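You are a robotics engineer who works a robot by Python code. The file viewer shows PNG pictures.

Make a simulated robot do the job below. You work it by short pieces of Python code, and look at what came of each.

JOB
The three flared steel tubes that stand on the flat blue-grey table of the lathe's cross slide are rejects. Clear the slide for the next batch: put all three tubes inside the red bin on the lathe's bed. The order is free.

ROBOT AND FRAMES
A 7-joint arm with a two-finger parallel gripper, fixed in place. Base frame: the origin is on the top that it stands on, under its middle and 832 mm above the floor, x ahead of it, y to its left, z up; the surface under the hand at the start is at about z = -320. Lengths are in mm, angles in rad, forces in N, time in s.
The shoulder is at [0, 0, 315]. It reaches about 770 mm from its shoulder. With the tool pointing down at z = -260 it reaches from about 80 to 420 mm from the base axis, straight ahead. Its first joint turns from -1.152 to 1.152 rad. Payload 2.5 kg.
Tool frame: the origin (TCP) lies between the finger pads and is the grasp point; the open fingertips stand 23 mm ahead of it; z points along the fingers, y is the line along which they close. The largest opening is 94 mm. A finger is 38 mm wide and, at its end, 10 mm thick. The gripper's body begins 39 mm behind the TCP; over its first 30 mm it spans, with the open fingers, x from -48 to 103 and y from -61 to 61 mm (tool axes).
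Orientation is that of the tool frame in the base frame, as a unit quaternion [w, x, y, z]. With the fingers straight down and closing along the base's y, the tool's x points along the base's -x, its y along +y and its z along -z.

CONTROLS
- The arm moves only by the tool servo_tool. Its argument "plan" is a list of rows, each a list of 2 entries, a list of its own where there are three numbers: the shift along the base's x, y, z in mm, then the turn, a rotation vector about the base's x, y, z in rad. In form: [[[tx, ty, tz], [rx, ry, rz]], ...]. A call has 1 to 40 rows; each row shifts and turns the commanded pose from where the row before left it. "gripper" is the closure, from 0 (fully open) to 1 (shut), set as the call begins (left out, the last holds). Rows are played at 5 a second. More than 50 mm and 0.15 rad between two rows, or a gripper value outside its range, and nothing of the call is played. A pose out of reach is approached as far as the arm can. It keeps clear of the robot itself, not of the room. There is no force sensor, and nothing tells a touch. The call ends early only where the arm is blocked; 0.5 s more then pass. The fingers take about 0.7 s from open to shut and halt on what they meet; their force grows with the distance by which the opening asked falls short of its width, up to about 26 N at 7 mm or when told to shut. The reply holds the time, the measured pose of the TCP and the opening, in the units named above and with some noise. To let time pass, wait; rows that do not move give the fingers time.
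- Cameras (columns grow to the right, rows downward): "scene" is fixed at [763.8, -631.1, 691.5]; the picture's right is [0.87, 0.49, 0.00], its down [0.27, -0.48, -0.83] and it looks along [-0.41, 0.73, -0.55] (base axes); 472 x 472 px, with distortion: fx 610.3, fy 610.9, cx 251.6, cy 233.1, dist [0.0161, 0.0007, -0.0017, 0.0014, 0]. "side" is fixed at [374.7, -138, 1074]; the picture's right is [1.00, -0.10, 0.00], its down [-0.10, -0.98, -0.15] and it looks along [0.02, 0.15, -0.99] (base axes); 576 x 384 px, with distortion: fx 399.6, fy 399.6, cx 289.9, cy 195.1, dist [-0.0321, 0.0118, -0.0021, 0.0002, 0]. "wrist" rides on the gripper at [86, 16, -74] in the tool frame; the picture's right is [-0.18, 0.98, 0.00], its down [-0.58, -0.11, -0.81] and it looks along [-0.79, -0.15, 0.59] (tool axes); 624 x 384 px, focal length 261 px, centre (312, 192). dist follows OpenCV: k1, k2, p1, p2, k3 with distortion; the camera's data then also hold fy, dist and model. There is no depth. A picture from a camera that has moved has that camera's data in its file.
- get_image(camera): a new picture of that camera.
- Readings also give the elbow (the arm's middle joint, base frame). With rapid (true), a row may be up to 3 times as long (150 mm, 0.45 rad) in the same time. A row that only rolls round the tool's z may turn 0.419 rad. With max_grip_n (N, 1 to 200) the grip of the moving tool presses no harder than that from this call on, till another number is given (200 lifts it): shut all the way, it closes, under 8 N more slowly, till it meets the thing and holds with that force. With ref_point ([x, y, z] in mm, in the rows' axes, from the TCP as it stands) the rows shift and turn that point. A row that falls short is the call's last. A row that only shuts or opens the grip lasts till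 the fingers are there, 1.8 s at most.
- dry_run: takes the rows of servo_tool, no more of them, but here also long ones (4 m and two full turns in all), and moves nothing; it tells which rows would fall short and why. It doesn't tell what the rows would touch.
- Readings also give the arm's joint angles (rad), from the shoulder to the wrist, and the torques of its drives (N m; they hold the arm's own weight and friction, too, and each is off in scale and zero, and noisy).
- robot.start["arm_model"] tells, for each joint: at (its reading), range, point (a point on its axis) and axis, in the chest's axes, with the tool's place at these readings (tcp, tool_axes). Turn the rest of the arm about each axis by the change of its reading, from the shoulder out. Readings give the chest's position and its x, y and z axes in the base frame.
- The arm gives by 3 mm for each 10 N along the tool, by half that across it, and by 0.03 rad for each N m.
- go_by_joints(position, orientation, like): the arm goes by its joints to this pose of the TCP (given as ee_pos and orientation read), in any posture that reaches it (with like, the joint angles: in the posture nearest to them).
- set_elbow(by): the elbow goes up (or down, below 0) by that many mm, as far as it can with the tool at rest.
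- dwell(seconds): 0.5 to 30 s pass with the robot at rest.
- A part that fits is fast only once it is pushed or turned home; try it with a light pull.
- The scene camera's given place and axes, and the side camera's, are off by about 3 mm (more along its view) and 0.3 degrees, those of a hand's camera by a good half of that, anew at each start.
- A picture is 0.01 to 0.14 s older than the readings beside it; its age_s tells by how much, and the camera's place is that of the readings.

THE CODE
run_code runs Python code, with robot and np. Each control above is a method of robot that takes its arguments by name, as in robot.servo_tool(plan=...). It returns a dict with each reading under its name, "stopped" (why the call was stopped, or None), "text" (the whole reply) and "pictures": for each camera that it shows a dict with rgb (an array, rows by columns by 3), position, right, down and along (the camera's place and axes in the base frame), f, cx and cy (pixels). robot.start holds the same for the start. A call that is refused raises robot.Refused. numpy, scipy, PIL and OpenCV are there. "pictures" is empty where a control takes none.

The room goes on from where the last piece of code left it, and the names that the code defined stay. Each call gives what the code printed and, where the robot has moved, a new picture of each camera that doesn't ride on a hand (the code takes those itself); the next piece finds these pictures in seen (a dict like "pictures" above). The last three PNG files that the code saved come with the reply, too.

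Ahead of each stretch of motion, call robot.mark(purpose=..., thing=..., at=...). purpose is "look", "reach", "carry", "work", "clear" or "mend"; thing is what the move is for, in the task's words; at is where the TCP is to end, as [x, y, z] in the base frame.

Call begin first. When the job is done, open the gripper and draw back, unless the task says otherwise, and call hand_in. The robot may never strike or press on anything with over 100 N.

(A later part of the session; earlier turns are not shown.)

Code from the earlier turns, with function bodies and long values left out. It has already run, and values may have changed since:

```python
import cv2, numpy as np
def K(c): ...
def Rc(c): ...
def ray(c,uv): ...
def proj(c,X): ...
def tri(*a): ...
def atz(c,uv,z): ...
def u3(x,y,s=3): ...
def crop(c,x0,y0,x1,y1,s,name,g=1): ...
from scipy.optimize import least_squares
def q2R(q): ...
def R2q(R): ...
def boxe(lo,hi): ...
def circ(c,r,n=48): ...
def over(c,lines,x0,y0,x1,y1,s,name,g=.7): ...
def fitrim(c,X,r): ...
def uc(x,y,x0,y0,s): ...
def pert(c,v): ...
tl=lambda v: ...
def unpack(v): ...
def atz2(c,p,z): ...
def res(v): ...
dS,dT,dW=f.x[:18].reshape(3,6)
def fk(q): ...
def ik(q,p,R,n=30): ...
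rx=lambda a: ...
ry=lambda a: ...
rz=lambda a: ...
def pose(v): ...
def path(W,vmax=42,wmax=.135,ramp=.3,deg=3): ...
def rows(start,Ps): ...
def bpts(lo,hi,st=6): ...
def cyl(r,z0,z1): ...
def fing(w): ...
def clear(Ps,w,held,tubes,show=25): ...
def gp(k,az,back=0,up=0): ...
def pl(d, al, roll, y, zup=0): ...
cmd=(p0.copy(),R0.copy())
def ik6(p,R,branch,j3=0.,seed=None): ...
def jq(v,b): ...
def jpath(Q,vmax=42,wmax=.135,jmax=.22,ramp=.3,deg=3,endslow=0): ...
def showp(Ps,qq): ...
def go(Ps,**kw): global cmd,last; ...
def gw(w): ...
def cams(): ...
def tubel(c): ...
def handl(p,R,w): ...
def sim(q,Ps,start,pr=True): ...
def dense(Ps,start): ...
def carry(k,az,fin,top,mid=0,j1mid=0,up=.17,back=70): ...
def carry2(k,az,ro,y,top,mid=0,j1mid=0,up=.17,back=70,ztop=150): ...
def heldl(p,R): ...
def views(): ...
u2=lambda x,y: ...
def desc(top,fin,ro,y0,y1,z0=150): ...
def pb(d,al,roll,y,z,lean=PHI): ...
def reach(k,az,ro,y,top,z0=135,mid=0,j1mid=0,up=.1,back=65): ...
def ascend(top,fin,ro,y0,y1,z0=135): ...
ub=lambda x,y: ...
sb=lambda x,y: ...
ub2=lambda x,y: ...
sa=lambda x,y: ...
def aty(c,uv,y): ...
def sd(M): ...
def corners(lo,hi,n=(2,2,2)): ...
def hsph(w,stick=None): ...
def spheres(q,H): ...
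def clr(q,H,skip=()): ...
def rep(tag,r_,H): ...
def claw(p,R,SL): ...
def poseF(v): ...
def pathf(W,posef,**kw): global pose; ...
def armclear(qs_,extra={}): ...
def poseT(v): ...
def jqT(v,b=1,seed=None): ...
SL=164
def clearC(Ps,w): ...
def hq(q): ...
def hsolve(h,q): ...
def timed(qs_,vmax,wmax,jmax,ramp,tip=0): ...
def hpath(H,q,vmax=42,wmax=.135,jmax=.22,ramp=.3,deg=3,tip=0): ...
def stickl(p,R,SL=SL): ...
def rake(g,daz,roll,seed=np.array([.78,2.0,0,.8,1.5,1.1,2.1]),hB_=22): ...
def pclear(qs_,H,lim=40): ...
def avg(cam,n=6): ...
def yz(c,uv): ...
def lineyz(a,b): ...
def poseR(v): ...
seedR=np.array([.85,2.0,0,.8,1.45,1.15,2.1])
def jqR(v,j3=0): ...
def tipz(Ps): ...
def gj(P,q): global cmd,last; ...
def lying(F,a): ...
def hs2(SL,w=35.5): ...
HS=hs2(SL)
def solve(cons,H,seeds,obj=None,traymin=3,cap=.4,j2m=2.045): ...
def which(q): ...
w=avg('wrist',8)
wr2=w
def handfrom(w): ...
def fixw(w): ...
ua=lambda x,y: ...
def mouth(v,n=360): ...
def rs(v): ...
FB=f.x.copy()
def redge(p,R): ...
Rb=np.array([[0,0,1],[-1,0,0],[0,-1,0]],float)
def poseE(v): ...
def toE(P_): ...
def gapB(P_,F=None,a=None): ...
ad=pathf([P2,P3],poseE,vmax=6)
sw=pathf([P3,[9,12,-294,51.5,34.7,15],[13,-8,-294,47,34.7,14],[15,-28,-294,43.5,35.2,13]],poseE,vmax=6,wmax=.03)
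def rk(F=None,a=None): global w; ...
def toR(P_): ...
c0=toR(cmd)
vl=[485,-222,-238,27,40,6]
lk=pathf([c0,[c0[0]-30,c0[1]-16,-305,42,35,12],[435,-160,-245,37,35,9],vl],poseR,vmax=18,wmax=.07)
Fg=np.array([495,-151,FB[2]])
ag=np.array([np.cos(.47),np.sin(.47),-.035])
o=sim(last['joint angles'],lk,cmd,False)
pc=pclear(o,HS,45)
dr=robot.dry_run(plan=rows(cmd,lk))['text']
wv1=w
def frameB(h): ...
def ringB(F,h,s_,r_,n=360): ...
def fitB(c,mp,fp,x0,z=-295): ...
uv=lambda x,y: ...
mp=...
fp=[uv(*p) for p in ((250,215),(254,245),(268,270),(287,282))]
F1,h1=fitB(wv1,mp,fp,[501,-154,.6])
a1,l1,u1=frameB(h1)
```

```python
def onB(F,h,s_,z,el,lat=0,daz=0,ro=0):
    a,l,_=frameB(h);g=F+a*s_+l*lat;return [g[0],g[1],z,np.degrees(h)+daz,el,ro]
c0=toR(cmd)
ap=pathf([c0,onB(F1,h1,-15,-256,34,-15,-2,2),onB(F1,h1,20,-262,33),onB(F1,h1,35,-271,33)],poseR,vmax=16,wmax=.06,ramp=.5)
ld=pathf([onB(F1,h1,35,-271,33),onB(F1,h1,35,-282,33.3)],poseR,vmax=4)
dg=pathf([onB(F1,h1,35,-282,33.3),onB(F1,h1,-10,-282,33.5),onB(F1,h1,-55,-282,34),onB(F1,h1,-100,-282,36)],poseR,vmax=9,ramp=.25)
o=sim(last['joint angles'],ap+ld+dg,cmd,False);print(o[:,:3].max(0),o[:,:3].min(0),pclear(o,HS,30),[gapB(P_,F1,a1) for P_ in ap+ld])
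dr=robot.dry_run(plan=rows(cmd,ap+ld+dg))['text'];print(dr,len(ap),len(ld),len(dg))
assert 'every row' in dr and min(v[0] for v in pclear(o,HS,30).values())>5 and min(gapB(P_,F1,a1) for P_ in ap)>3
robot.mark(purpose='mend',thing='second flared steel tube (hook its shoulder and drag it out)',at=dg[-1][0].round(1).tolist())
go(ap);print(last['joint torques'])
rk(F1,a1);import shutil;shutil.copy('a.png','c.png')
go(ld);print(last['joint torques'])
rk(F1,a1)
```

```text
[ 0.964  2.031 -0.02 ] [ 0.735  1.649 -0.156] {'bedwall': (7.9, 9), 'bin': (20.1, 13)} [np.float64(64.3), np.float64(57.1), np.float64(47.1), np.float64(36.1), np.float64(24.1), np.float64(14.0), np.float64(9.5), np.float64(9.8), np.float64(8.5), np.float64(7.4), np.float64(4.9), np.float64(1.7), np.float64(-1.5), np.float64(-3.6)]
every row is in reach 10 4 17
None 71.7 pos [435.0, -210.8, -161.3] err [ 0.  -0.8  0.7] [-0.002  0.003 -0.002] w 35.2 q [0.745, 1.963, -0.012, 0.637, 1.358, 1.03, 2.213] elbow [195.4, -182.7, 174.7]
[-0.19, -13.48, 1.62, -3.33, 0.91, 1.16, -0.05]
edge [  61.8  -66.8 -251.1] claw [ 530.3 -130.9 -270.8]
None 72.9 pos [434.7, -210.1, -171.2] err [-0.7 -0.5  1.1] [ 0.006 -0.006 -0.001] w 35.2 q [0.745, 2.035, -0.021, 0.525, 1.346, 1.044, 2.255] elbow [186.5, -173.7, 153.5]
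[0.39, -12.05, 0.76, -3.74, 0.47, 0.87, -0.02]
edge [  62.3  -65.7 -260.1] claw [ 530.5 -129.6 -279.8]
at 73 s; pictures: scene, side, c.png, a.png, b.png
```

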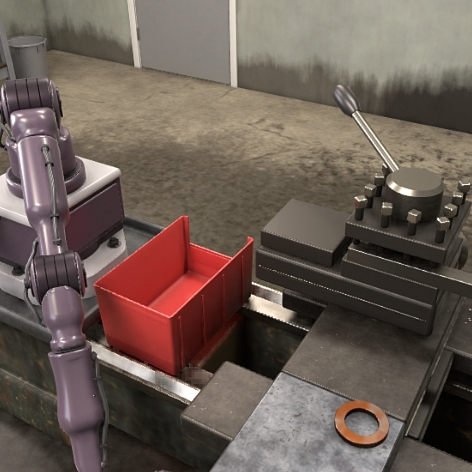

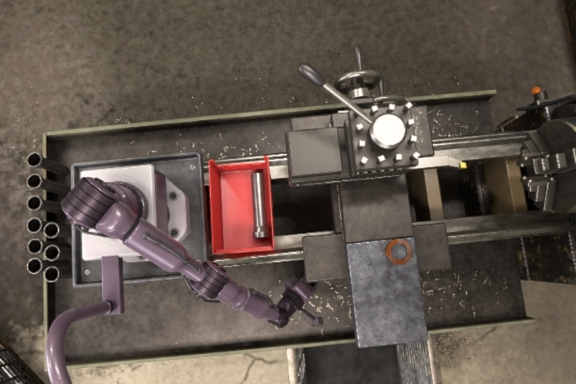

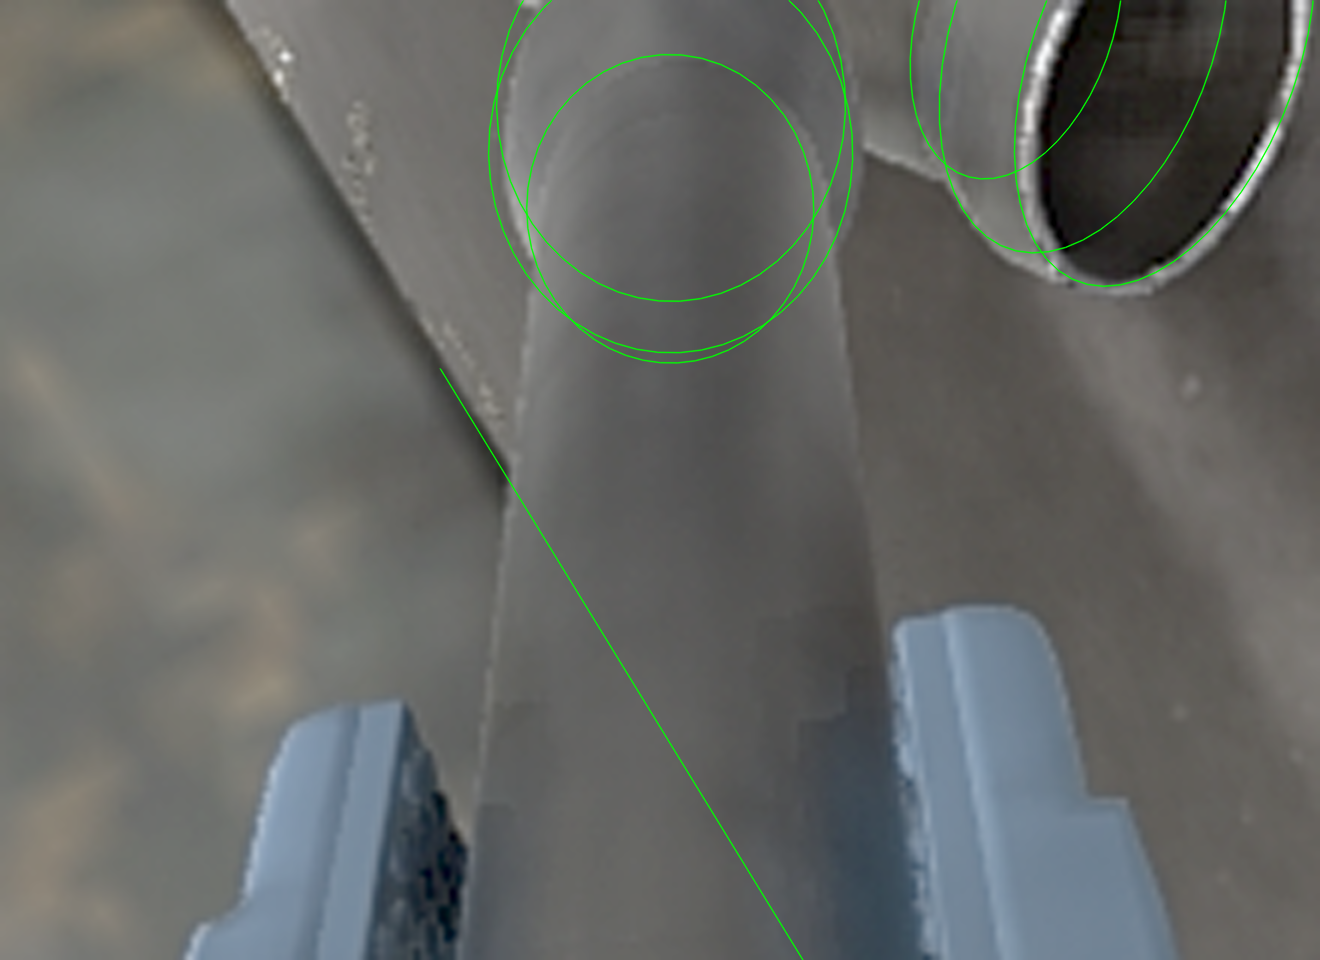

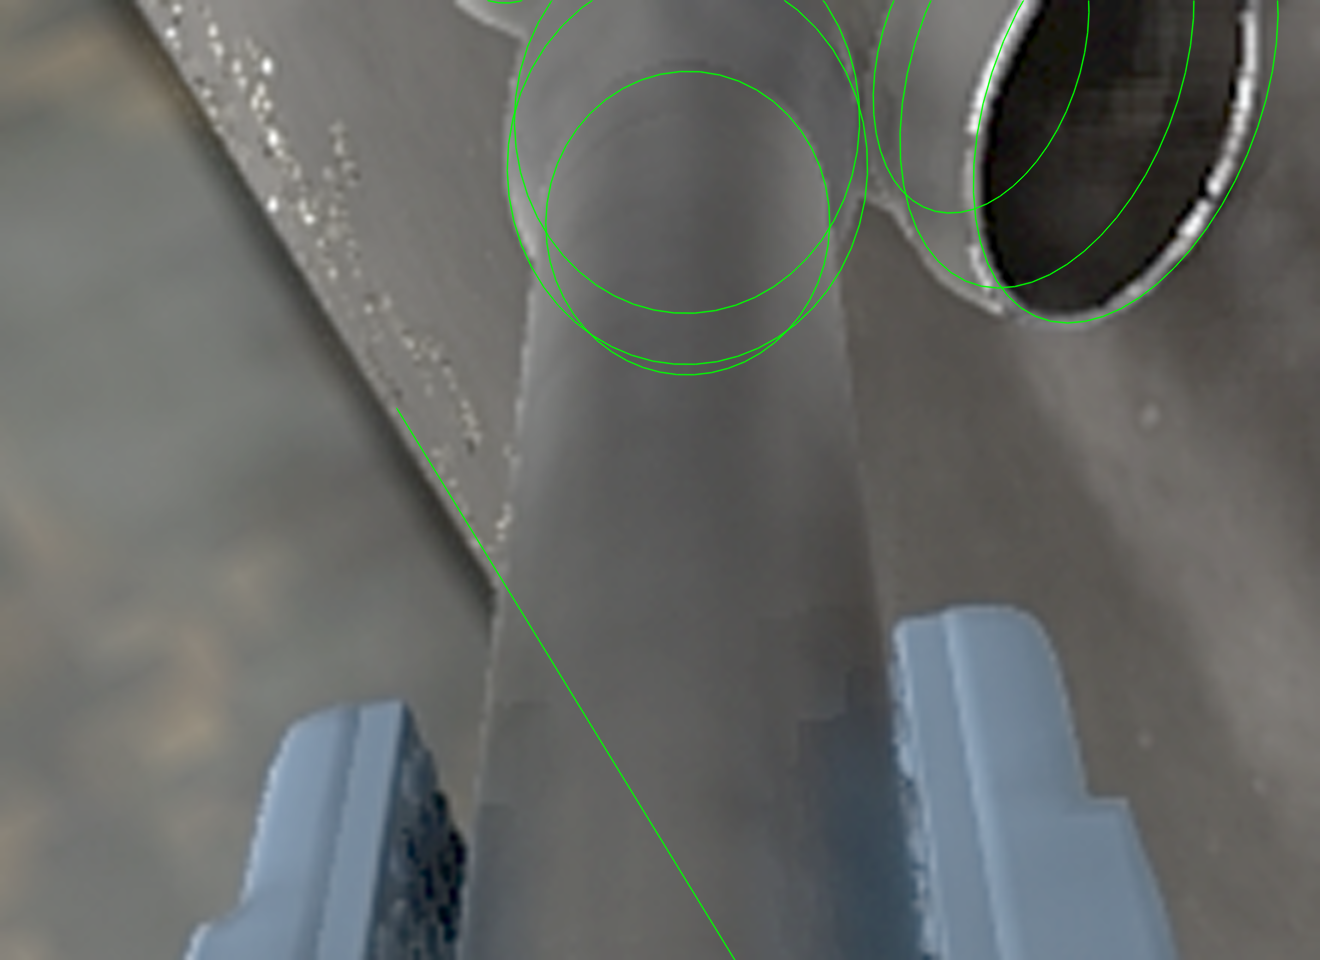

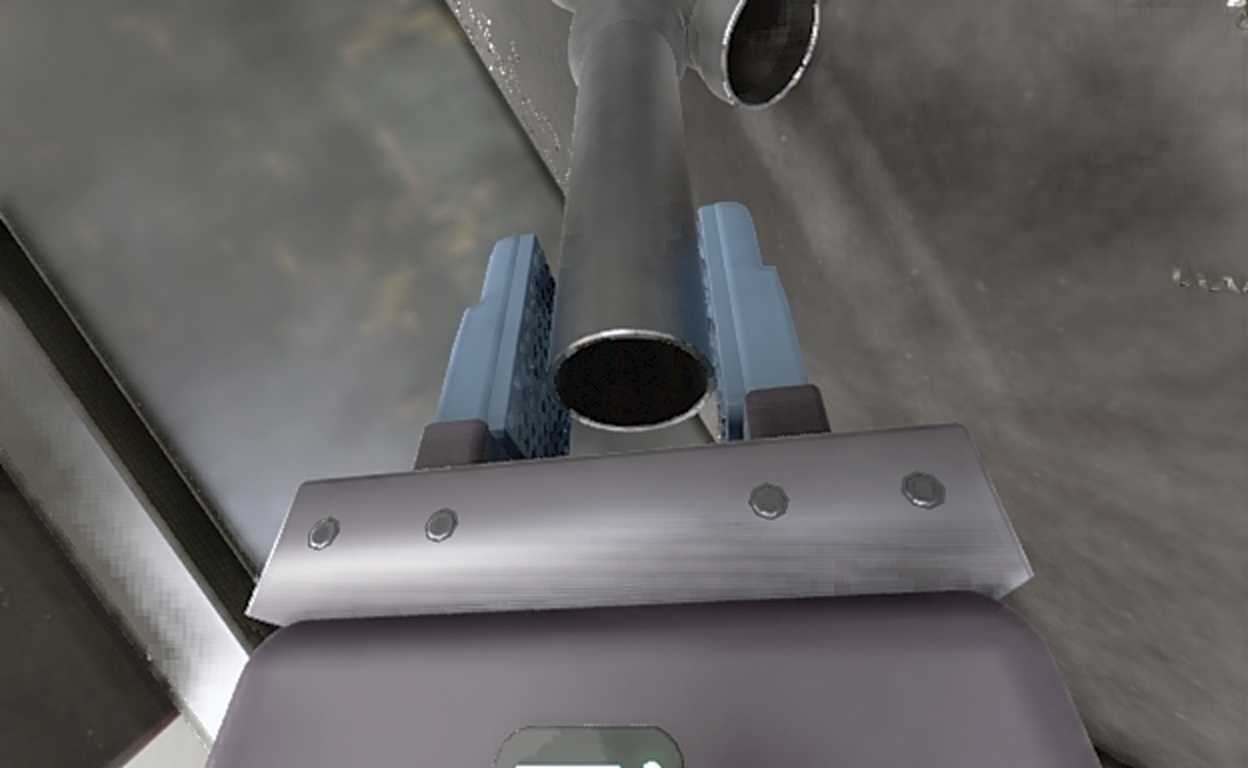

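```python
dg=pathf([onB(F1,h1,35,-282,33.3),onB(F1,h1,20,-283,33.8),onB(F1,h1,-12,-283,34)],poseR,vmax=8,ramp=.4)
assert 'every row' in robot.dry_run(plan=rows(cmd,dg))['text']
go(dg);print(last['joint torques'])
Fe=F1-40*np.r_[a1[:2],0]
rk(Fe,a1)
```

```text
None 74.7 pos [399.9, -238.5, -170.9] err [-0.6  0.5  0.9] [ 0.017 -0.021 -0.003] w 35.2 q [0.834, 2.009, -0.044, 0.586, 1.323, 1.098, 2.196] elbow [174.6, -191.3, 162.2]
[0.48, -10.21, -0.43, -2.26, -0.2, -0.2, -0.11]
edge [  20.   -79.2 -258.9] claw [ 496.4 -157.8 -278.7]
at 75 s; pictures: scene, side, a.png, b.png
```

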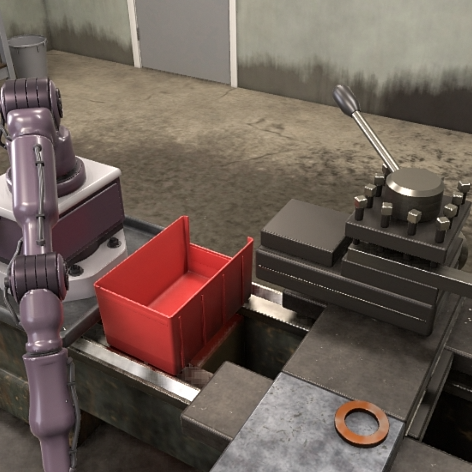

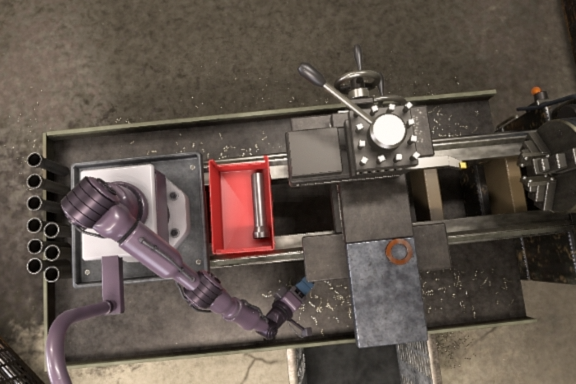

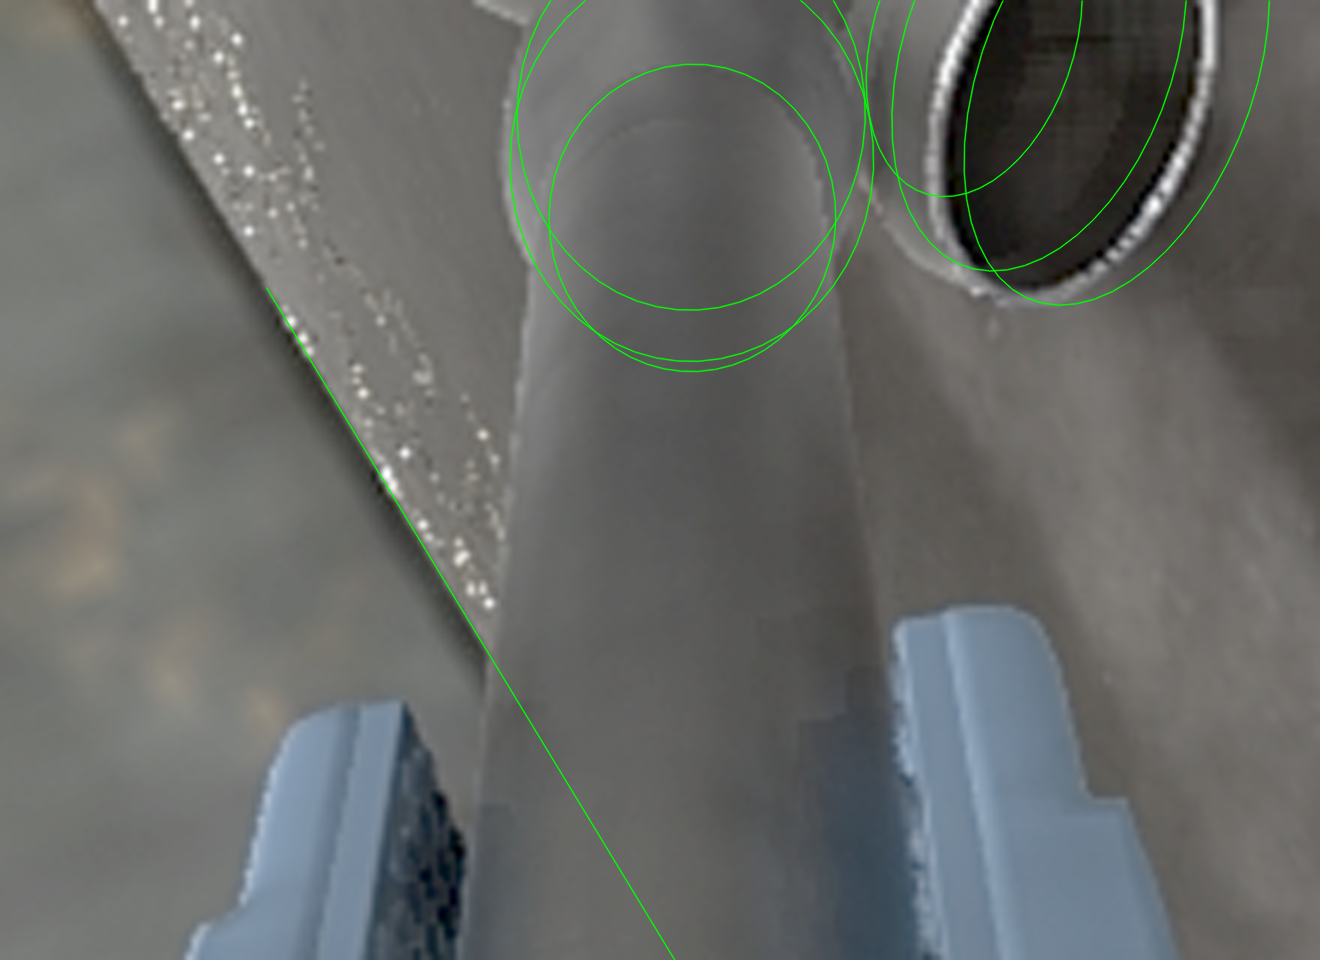

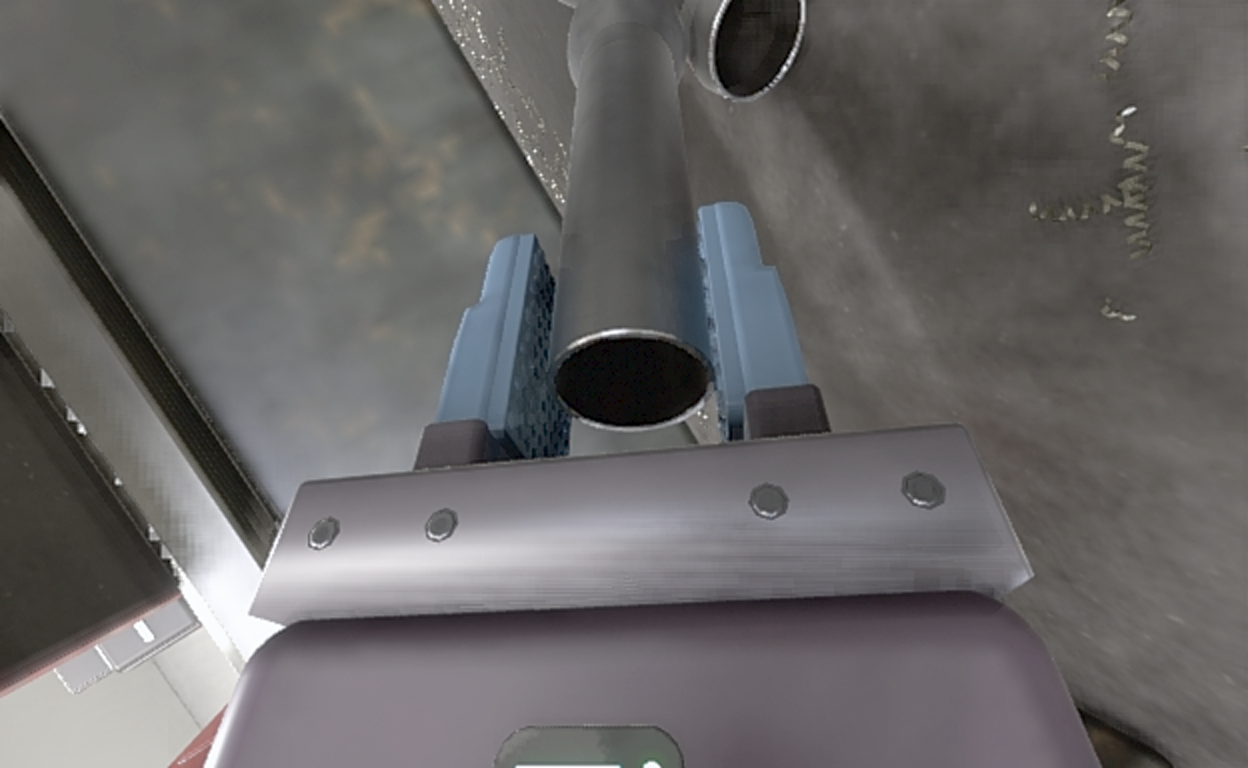

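```python
def trailer(c,h,L,delta,n=6,Lt=146):
    o=[(np.array(c[:2],float),h)]
    for i in range(n):
        c_,h_=o[-1]
        for _ in range(20):
            ds=L/n/20;c_=c_-ds*np.array([np.cos(h_-delta),np.sin(h_-delta)]);h_-=ds*np.sin(delta)/Lt
        o.append((c_,h_))
    return o
c0=toR(cmd);tr=trailer(c0,h1,270,np.radians(10),9)
els=[34,35,37,41,46,52,58,63,67,70];zs=[-283,-283,-282.7,-282.2,-281.5,-280.7,-280,-279.5,-279,-279]
Wd=[[*c_,z,np.degrees(h_)-(0 if i==0 else 3),el,0] for i,((c_,h_),z,el) in enumerate(zip(tr,zs,els))]
print(np.round(Wd,1))
d1=pathf(Wd[:5],poseR,vmax=10,wmax=.04,ramp=.3);d2=pathf(Wd[4:],poseR,vmax=10,wmax=.04,ramp=.3)
o=sim(last['joint angles'],d1+d2,cmd,False);print(o[::4].round(2),pclear(o,HS,30))
dr=robot.dry_run(plan=rows(cmd,d1+d2))['text'];print(dr,len(d1),len(d2))
assert 'every row' in robot.dry_run(plan=rows(cmd,d1))['text']
go(d1);print(last['joint torques'])
h2=tr[4][1];a2,l2,_=frameB(h2);F2=np.r_[claw(np.array(last['ee_pos']),q2R(last['orientation']),SL)[:2]-a2[:2]*28,-295]
rk(F2,a2);over(w,lying(F2,a2),230,0,480,160,5,'a.png',.5)
t=pert(avg('side',5),dT);over(t,lying(F2,a2),220,230,370,380,7,'c.png',.55)
```

```text
[[ 494.5 -159.9 -283.    40.1   34.     0. ]
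 [ 468.3 -174.5 -283.    35.    35.     0. ]
 [ 441.6 -188.1 -282.7   33.    37.     0. ]
 [ 414.4 -200.8 -282.2   31.    41.     0. ]
 [ 386.8 -212.5 -281.5   28.9   46.     0. ]
 [ 358.8 -223.2 -280.7   26.9   52.     0. ]
 [ 330.4 -233.  -280.    24.8   58.     0. ]
 [ 301.7 -241.7 -279.5   22.8   63.     0. ]
 [ 272.7 -249.3 -279.    20.7   67.     0. ]
 [ 243.4 -255.9 -279.    18.7   70.     0. ]]
[[ 0.83  1.98 -0.05  0.64  1.33  1.07  2.18]
 [ 0.91  1.85 -0.02  0.94  1.4   0.98  1.99]
 [ 0.96  1.74 -0.03  1.17  1.45  0.9   1.87]
 [ 0.97  1.64 -0.05  1.34  1.51  0.81  1.8 ]
 [ 0.96  1.55 -0.06  1.48  1.57  0.71  1.76]
 [ 0.94  1.46 -0.08  1.62  1.66  0.59  1.71]
 [ 0.93  1.4  -0.11  1.73  1.77  0.5   1.65]] {}
every row is in reach 13 15
None 77.6 pos [301.4, -259.3, -146.8] err [-0.4  0.1  0.4] [ 0.012 -0.023 -0.001] w 35.2 q [0.922, 1.651, -0.12, 1.335, 1.59, 0.899, 1.789] elbow [178.2, -238.8, 263.5]
[1.05, -10.19, -1.32, -1.46, -0.06, -0.23, 0.04]
edge [ -99.   -91.2 -261.7] claw [ 389.5 -210.8 -278.5]
at 78 s; pictures: scene, side, b.png, a.png, c.png
```

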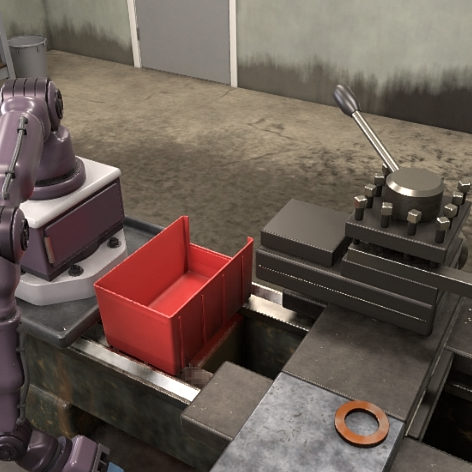

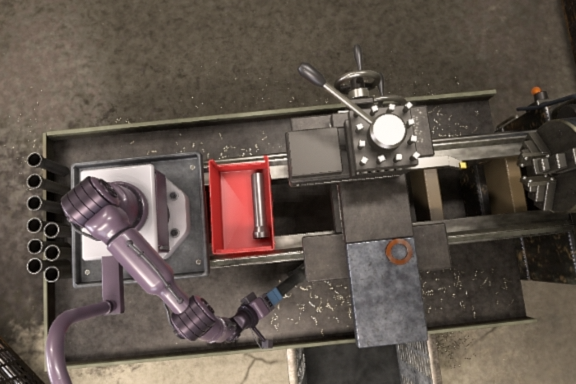

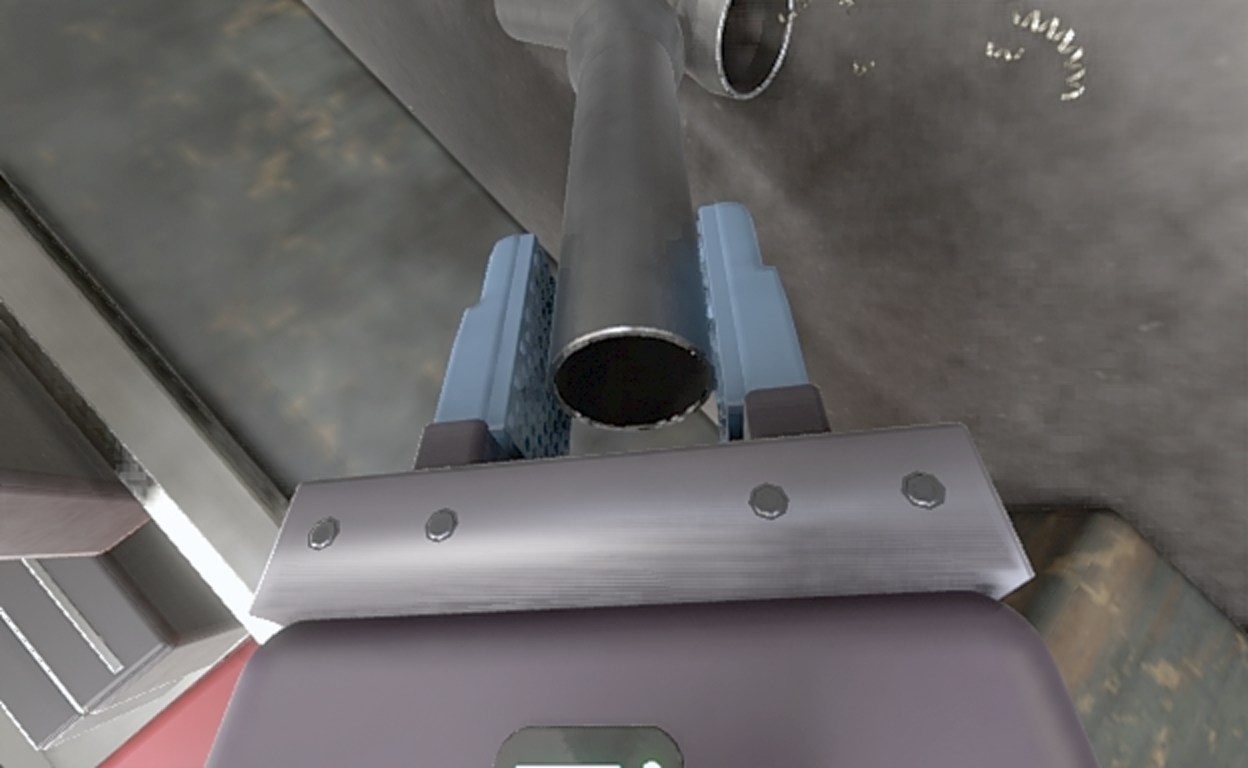

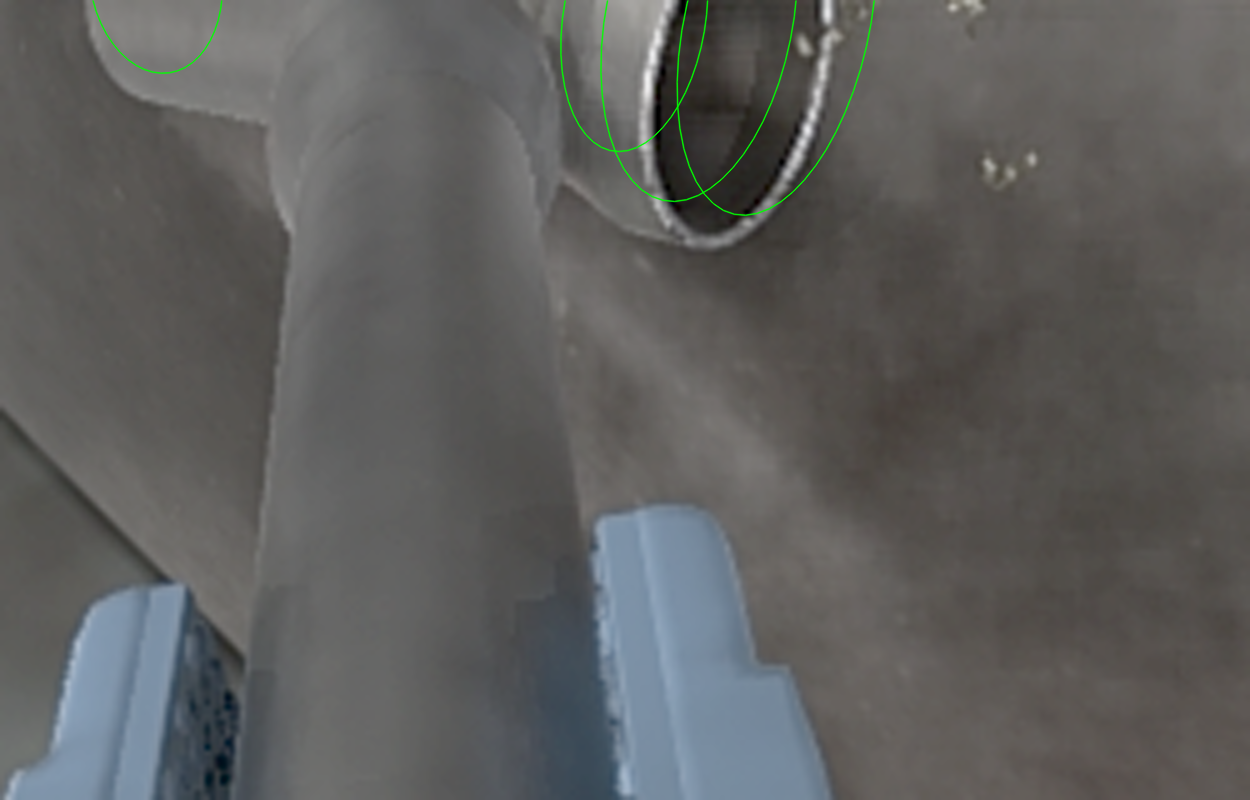

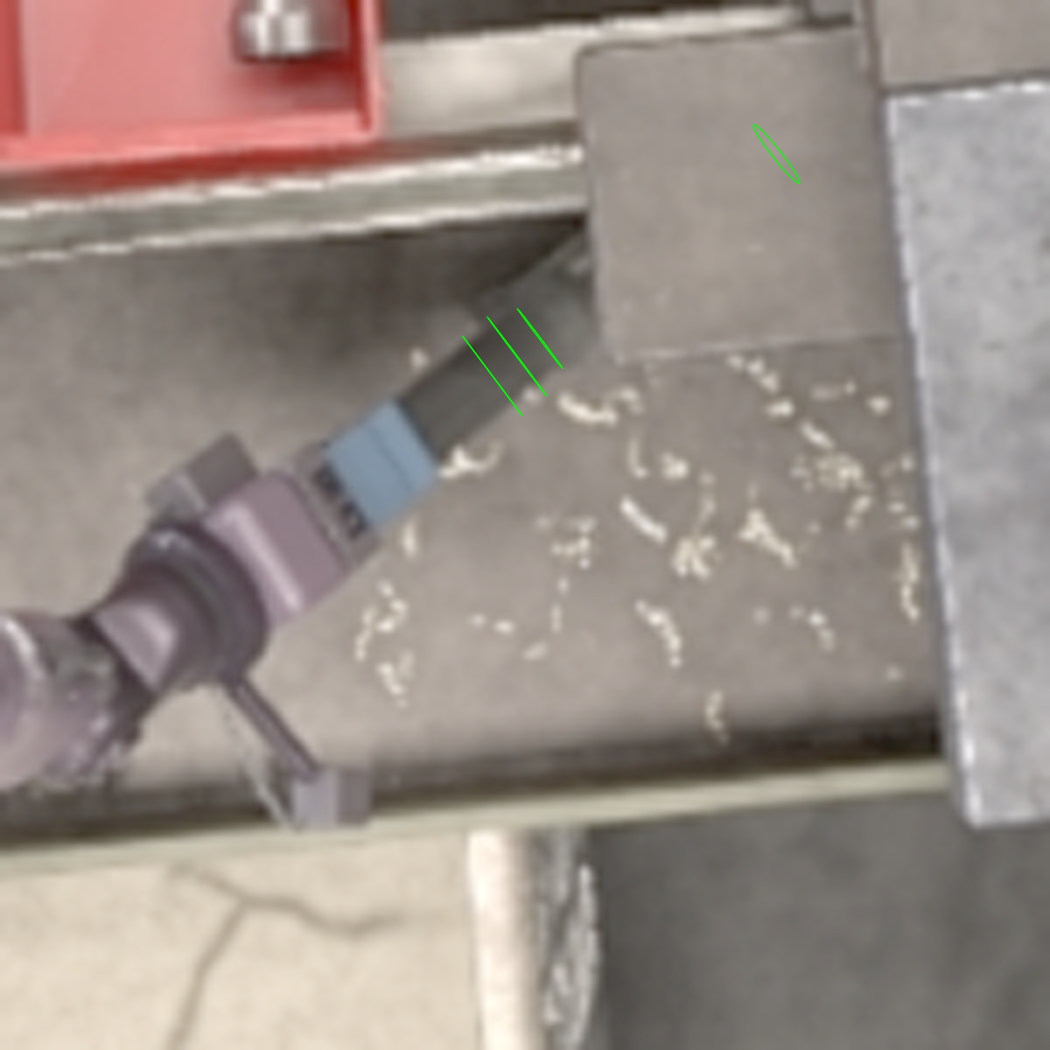

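```python
mp=[uv(*p) for p in ((672,3),(655,50),(647,115),(655,190),(678,230),(712,243),(760,218),(800,155),(822,85),(829,10))]
fp=[uv(*p) for p in ((88,10),(95,45),(112,78),(140,98))]
F2,h2=fitB(w,mp,fp,[372,-217,.58]);a2,l2,_=frameB(h2)
cl_=claw(np.array(last['ee_pos']),q2R(last['orientation']),SL);print('claw s,lat',(cl_-F2)@a2,(cl_-F2)@l2,cl_)
p,R=np.array(last['ee_pos']),q2R(last['orientation'])
over(w,lying(F2,a2)+stickl(p,R)[2:],230,0,480,160,5,'a.png',.5)
crop(w,270,0,360,60,12,'b.png',.5);crop(wr2,270,0,360,60,12,'c.png',.5)
```

```text
[ 368.3 -216.1] 31.9 [0.3 0.1 0.1 0.  0.  0.1 0.  0.3 0.4 0.4 0.9 0.7 0.2 0.1]
claw s,lat 20.179735429636647 -6.667582436829811 [ 389.496 -210.824 -278.471]
at 78 s; pictures: a.png, b.png, c.png
```

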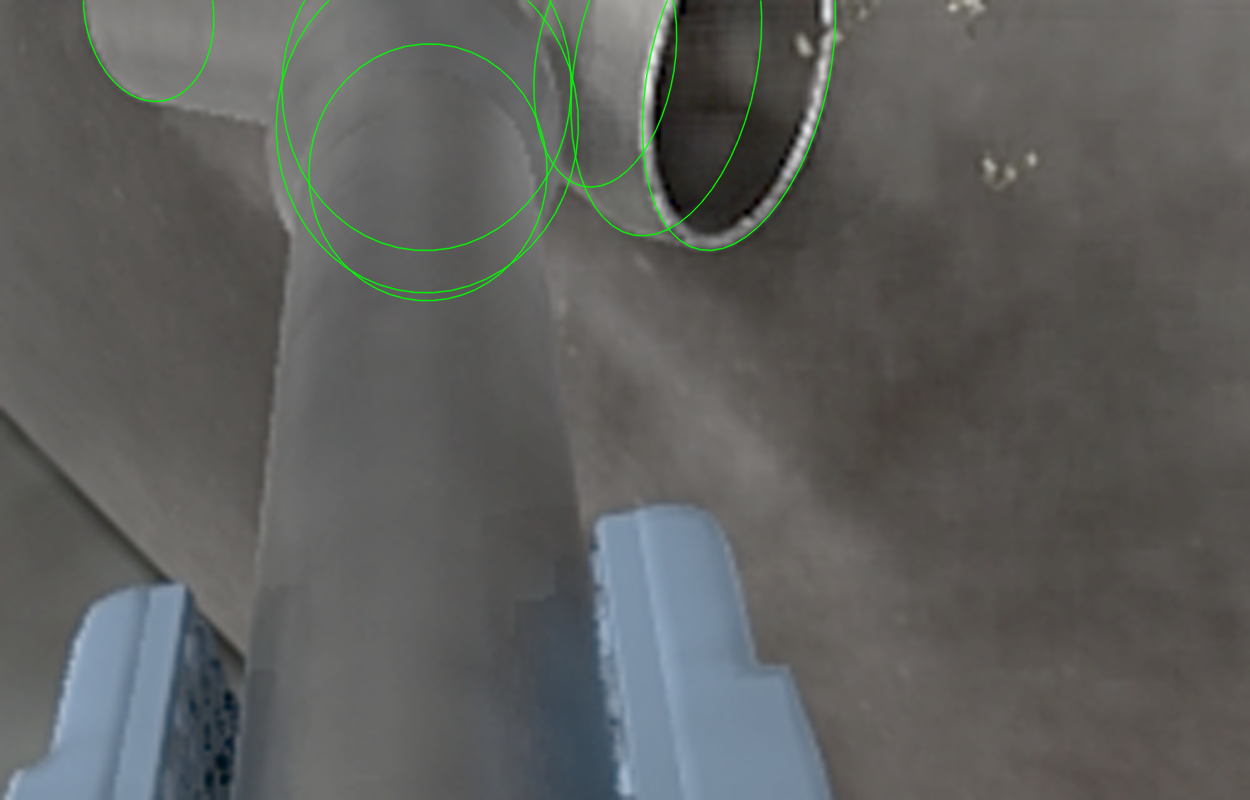

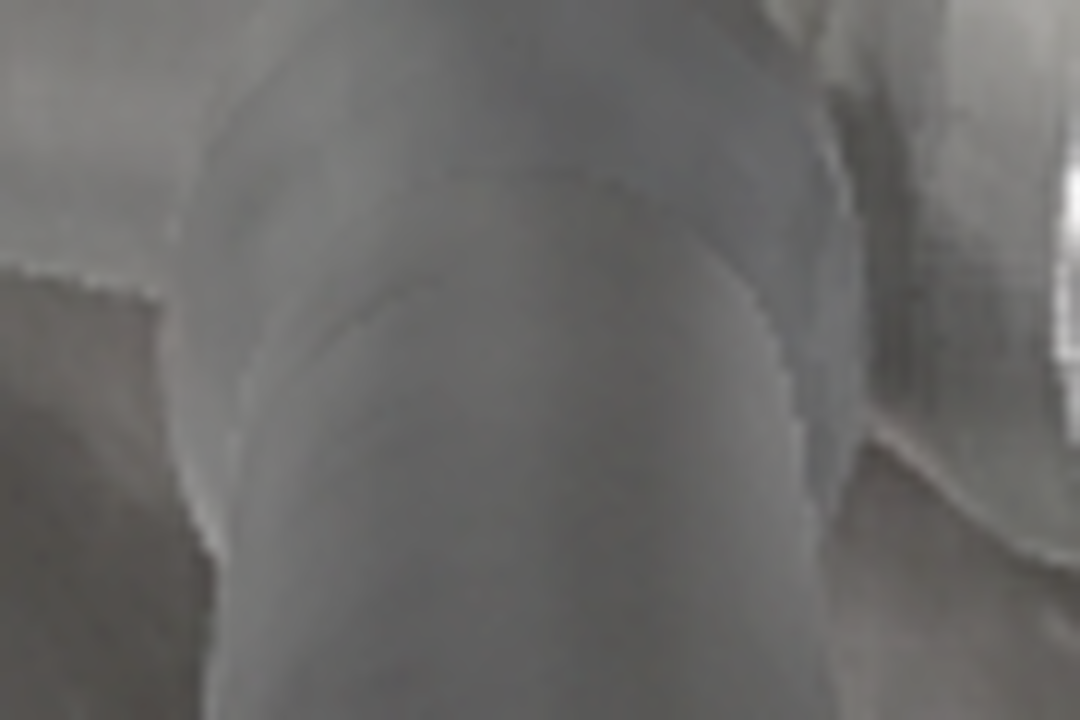

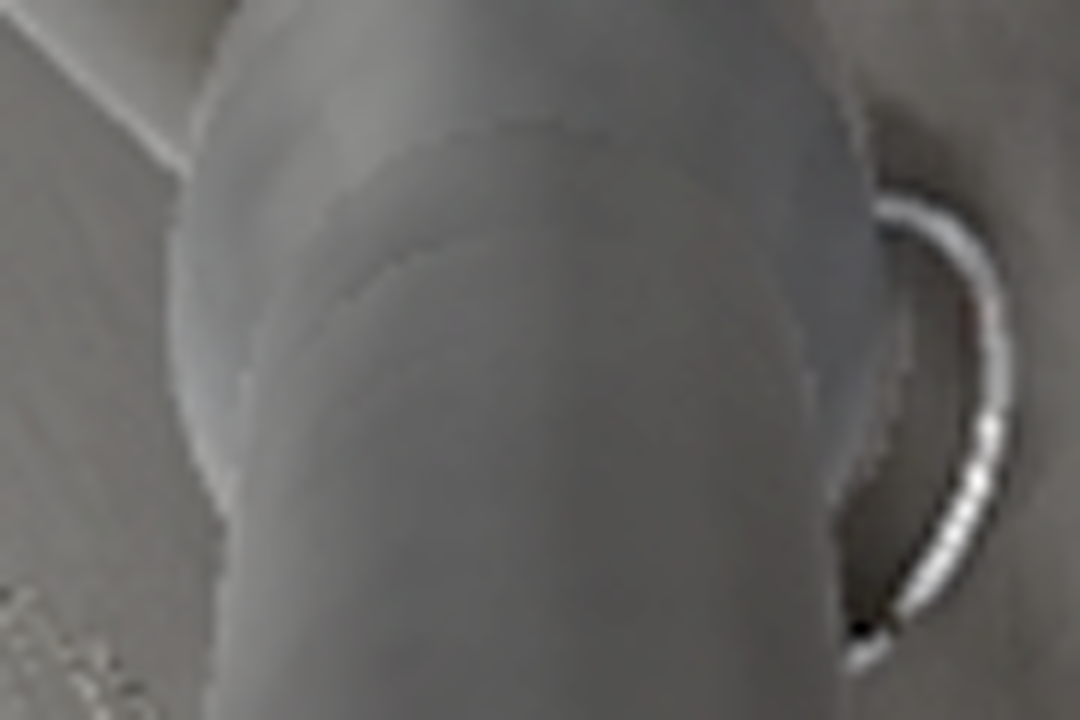

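```python
W2_=np.array(Wd[4:]);W2_[:,2]=[-281.5,-282,-281.5,-281,-280.5,-280.3];W2_[:,4]=[46,49,53,57,60,62]
d2=pathf(W2_,poseR,vmax=10,wmax=.04,ramp=.3)
o=sim(last['joint angles'],d2,cmd,False);print(o[-1].round(2),pclear(o,HS,30))
assert 'every row' in robot.dry_run(plan=rows(cmd,d2))['text']
go(d2);print(last['joint torques'])
h3=tr[-1][1];a3,l3,_=frameB(h3);F3=np.r_[claw(np.array(last['ee_pos']),q2R(last['orientation']),SL)[:2]-a3[:2]*22,-295]
rk(F3,a3);over(w,lying(F3,a3),180,0,480,160,5,'a.png',.5)
t=pert(avg('side',5),dT);over(t,lying(F3,a3),190,230,340,380,7,'c.png',.55)
```

```text
[ 0.98  1.47 -0.23  1.73  1.8   0.72  1.58] {}
None 80.8 pos [190.9, -275.7, -122.5] err [ 0.8 -1.7  2. ] [ 0.009 -0.025  0.002] w 35.2 q [0.935, 1.482, -0.278, 1.723, 1.822, 0.798, 1.597] elbow [174.2, -248.7, 316.4]
[1.02, -8.89, -2.79, 0.69, -0.04, -0.73, -0.05]
edge [-247.1  -83.5 -265.3] claw [ 248.  -256.3 -276.8]
at 81 s; pictures: scene, side, b.png, a.png, c.png
```

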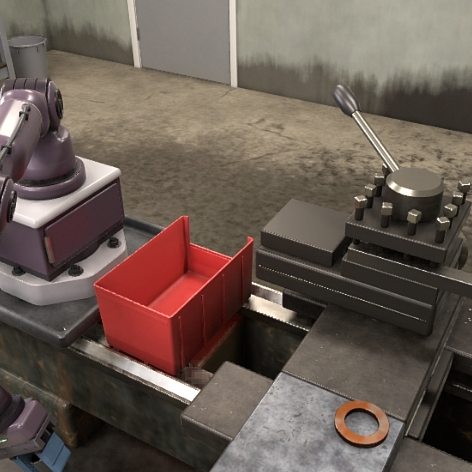

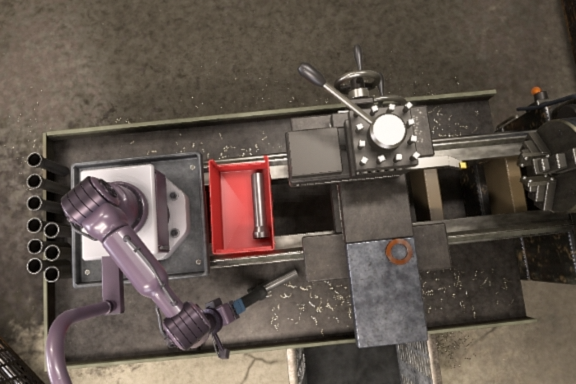

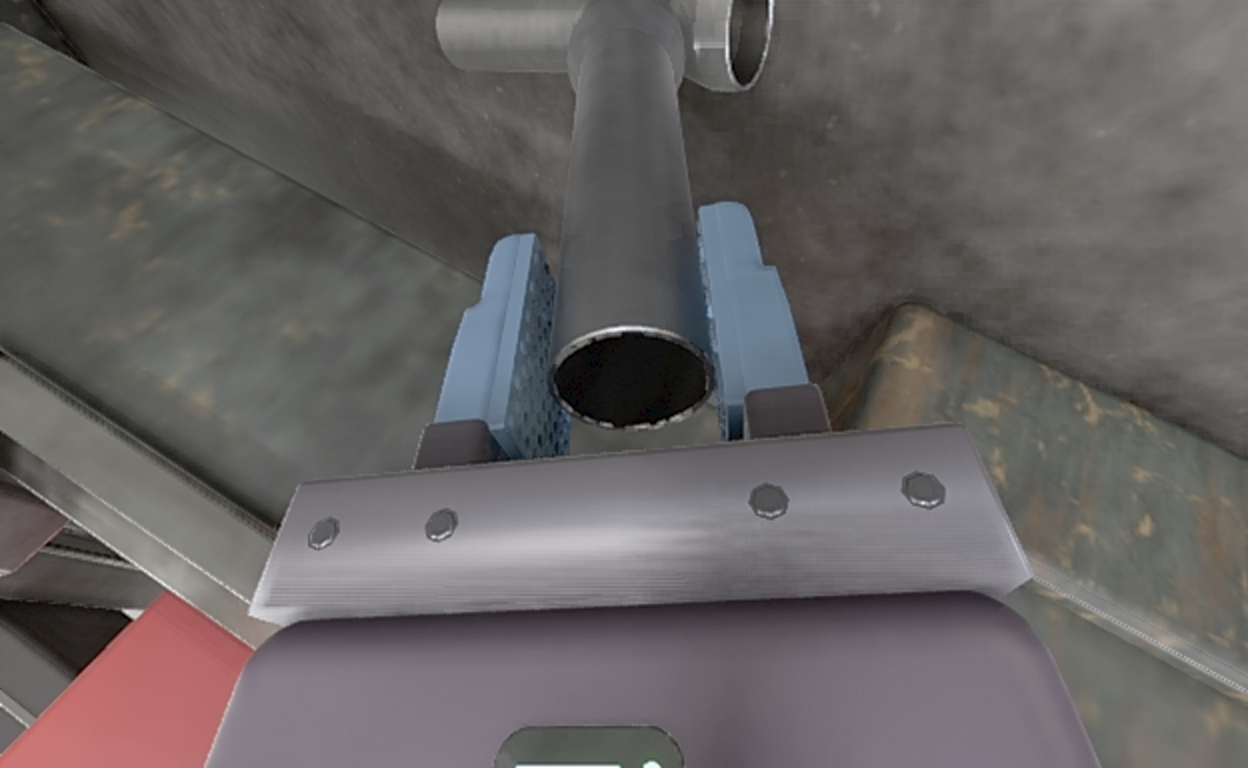

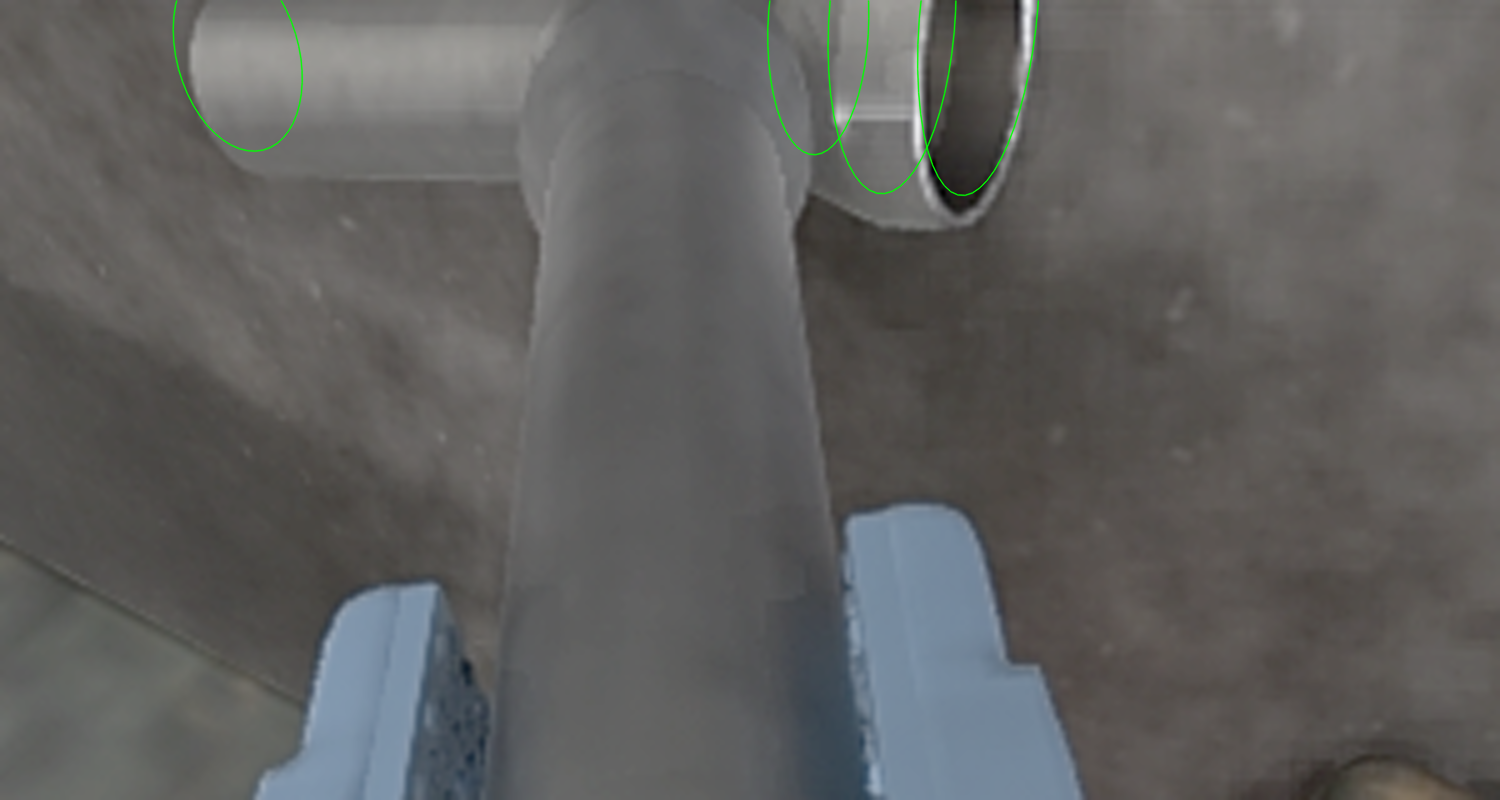

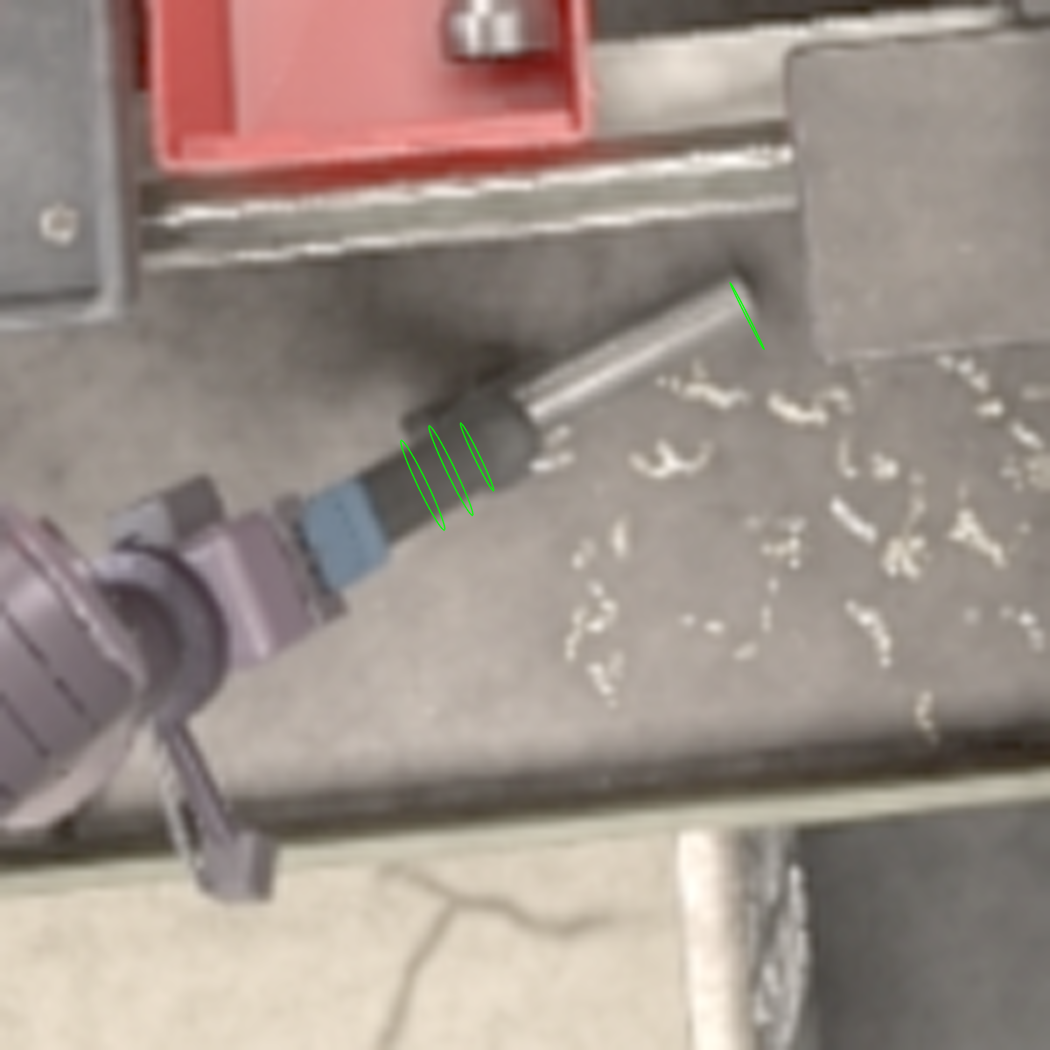

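```python
uw=lambda x,y:uc(x,y,180,0,5)
mp=[uw(*p) for p in ((925,10),(918,60),(919,120),(930,180),(960,220),(990,195),(1012,135),(1025,70),(1028,10))]
fp=[uw(*p) for p in ((205,5),(191,50),(198,110),(225,155),(260,175))]
F3,h3=fitB(w,mp,fp,[226,-259,.37]);a3,l3,_=frameB(h3)
HG=hsph(64)
for s_,e_ in ((84,8),(84,6),(70,8)):
    g=F3+a3*s_
    r_=solve([('eq',lambda p,R:np.r_[(p+R[:,2]*e_-g)/100,R[:,1]@a3])],HG,[np.array([.65,2.0,0,1.0,-.5,.2,-.5]),np.array([.65,2.0,0,1.0,0,-.2,-1.])],traymin=2,j2m=2.03,cap=.22,obj=lambda q:fk(q)[1][2,2]*3+.2*q[2]**2);rep((s_,e_,g.round()),r_,HG)
s=pert(avg('scene',5),dS)
crop(t,190,140,300,270,9,'c.png');crop(s,85,205,265,390,7,'b.png',.8)
```

```text
[ 226.4 -259.5] 22.1 [0.1 0.1 0.2 0.3 0.3 0.1 0.6 0.7 0.9 0.4 1.1 0.9 1.  0.8]
(84, 8, array([ 304., -228., -298.])) clear 22.0 [ 0.76  2.03  0.17  0.83 -0.48  0.26 -0.77] tcp [ 304. -228. -290.] W [ 294. -226. -119.] z [ 0.06 -0.01 -1.  ] y [-0.38  0.93 -0.03] {'bedwall': 39.9, 'flange': 32.5, 'bin': 22.0, 'tray': 5.3}
(84, 6, array([ 304., -228., -298.])) clear 22.0 [ 0.77  2.03  0.17  0.84 -0.51  0.22 -0.74] tcp [ 304. -228. -292.] W [ 289. -224. -122.] z [ 0.08 -0.02 -1.  ] y [-0.38  0.92 -0.05] {'bedwall': 38.8, 'flange': 31.2, 'bin': 22.0, 'tray': 2.2}
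(70, 8, array([ 291., -233., -297.])) clear 22.0 [ 0.73  2.02  0.08  0.84 -0.23  0.27 -0.93] tcp [ 291. -233. -289.] W [ 287. -233. -118.] z [ 0.02 -0.   -1.  ] y [-0.38  0.93 -0.01] {'flange': 34.2, 'bin': 22.0, 'tray': 6.9}
at 81 s; pictures: c.png, b.png
```

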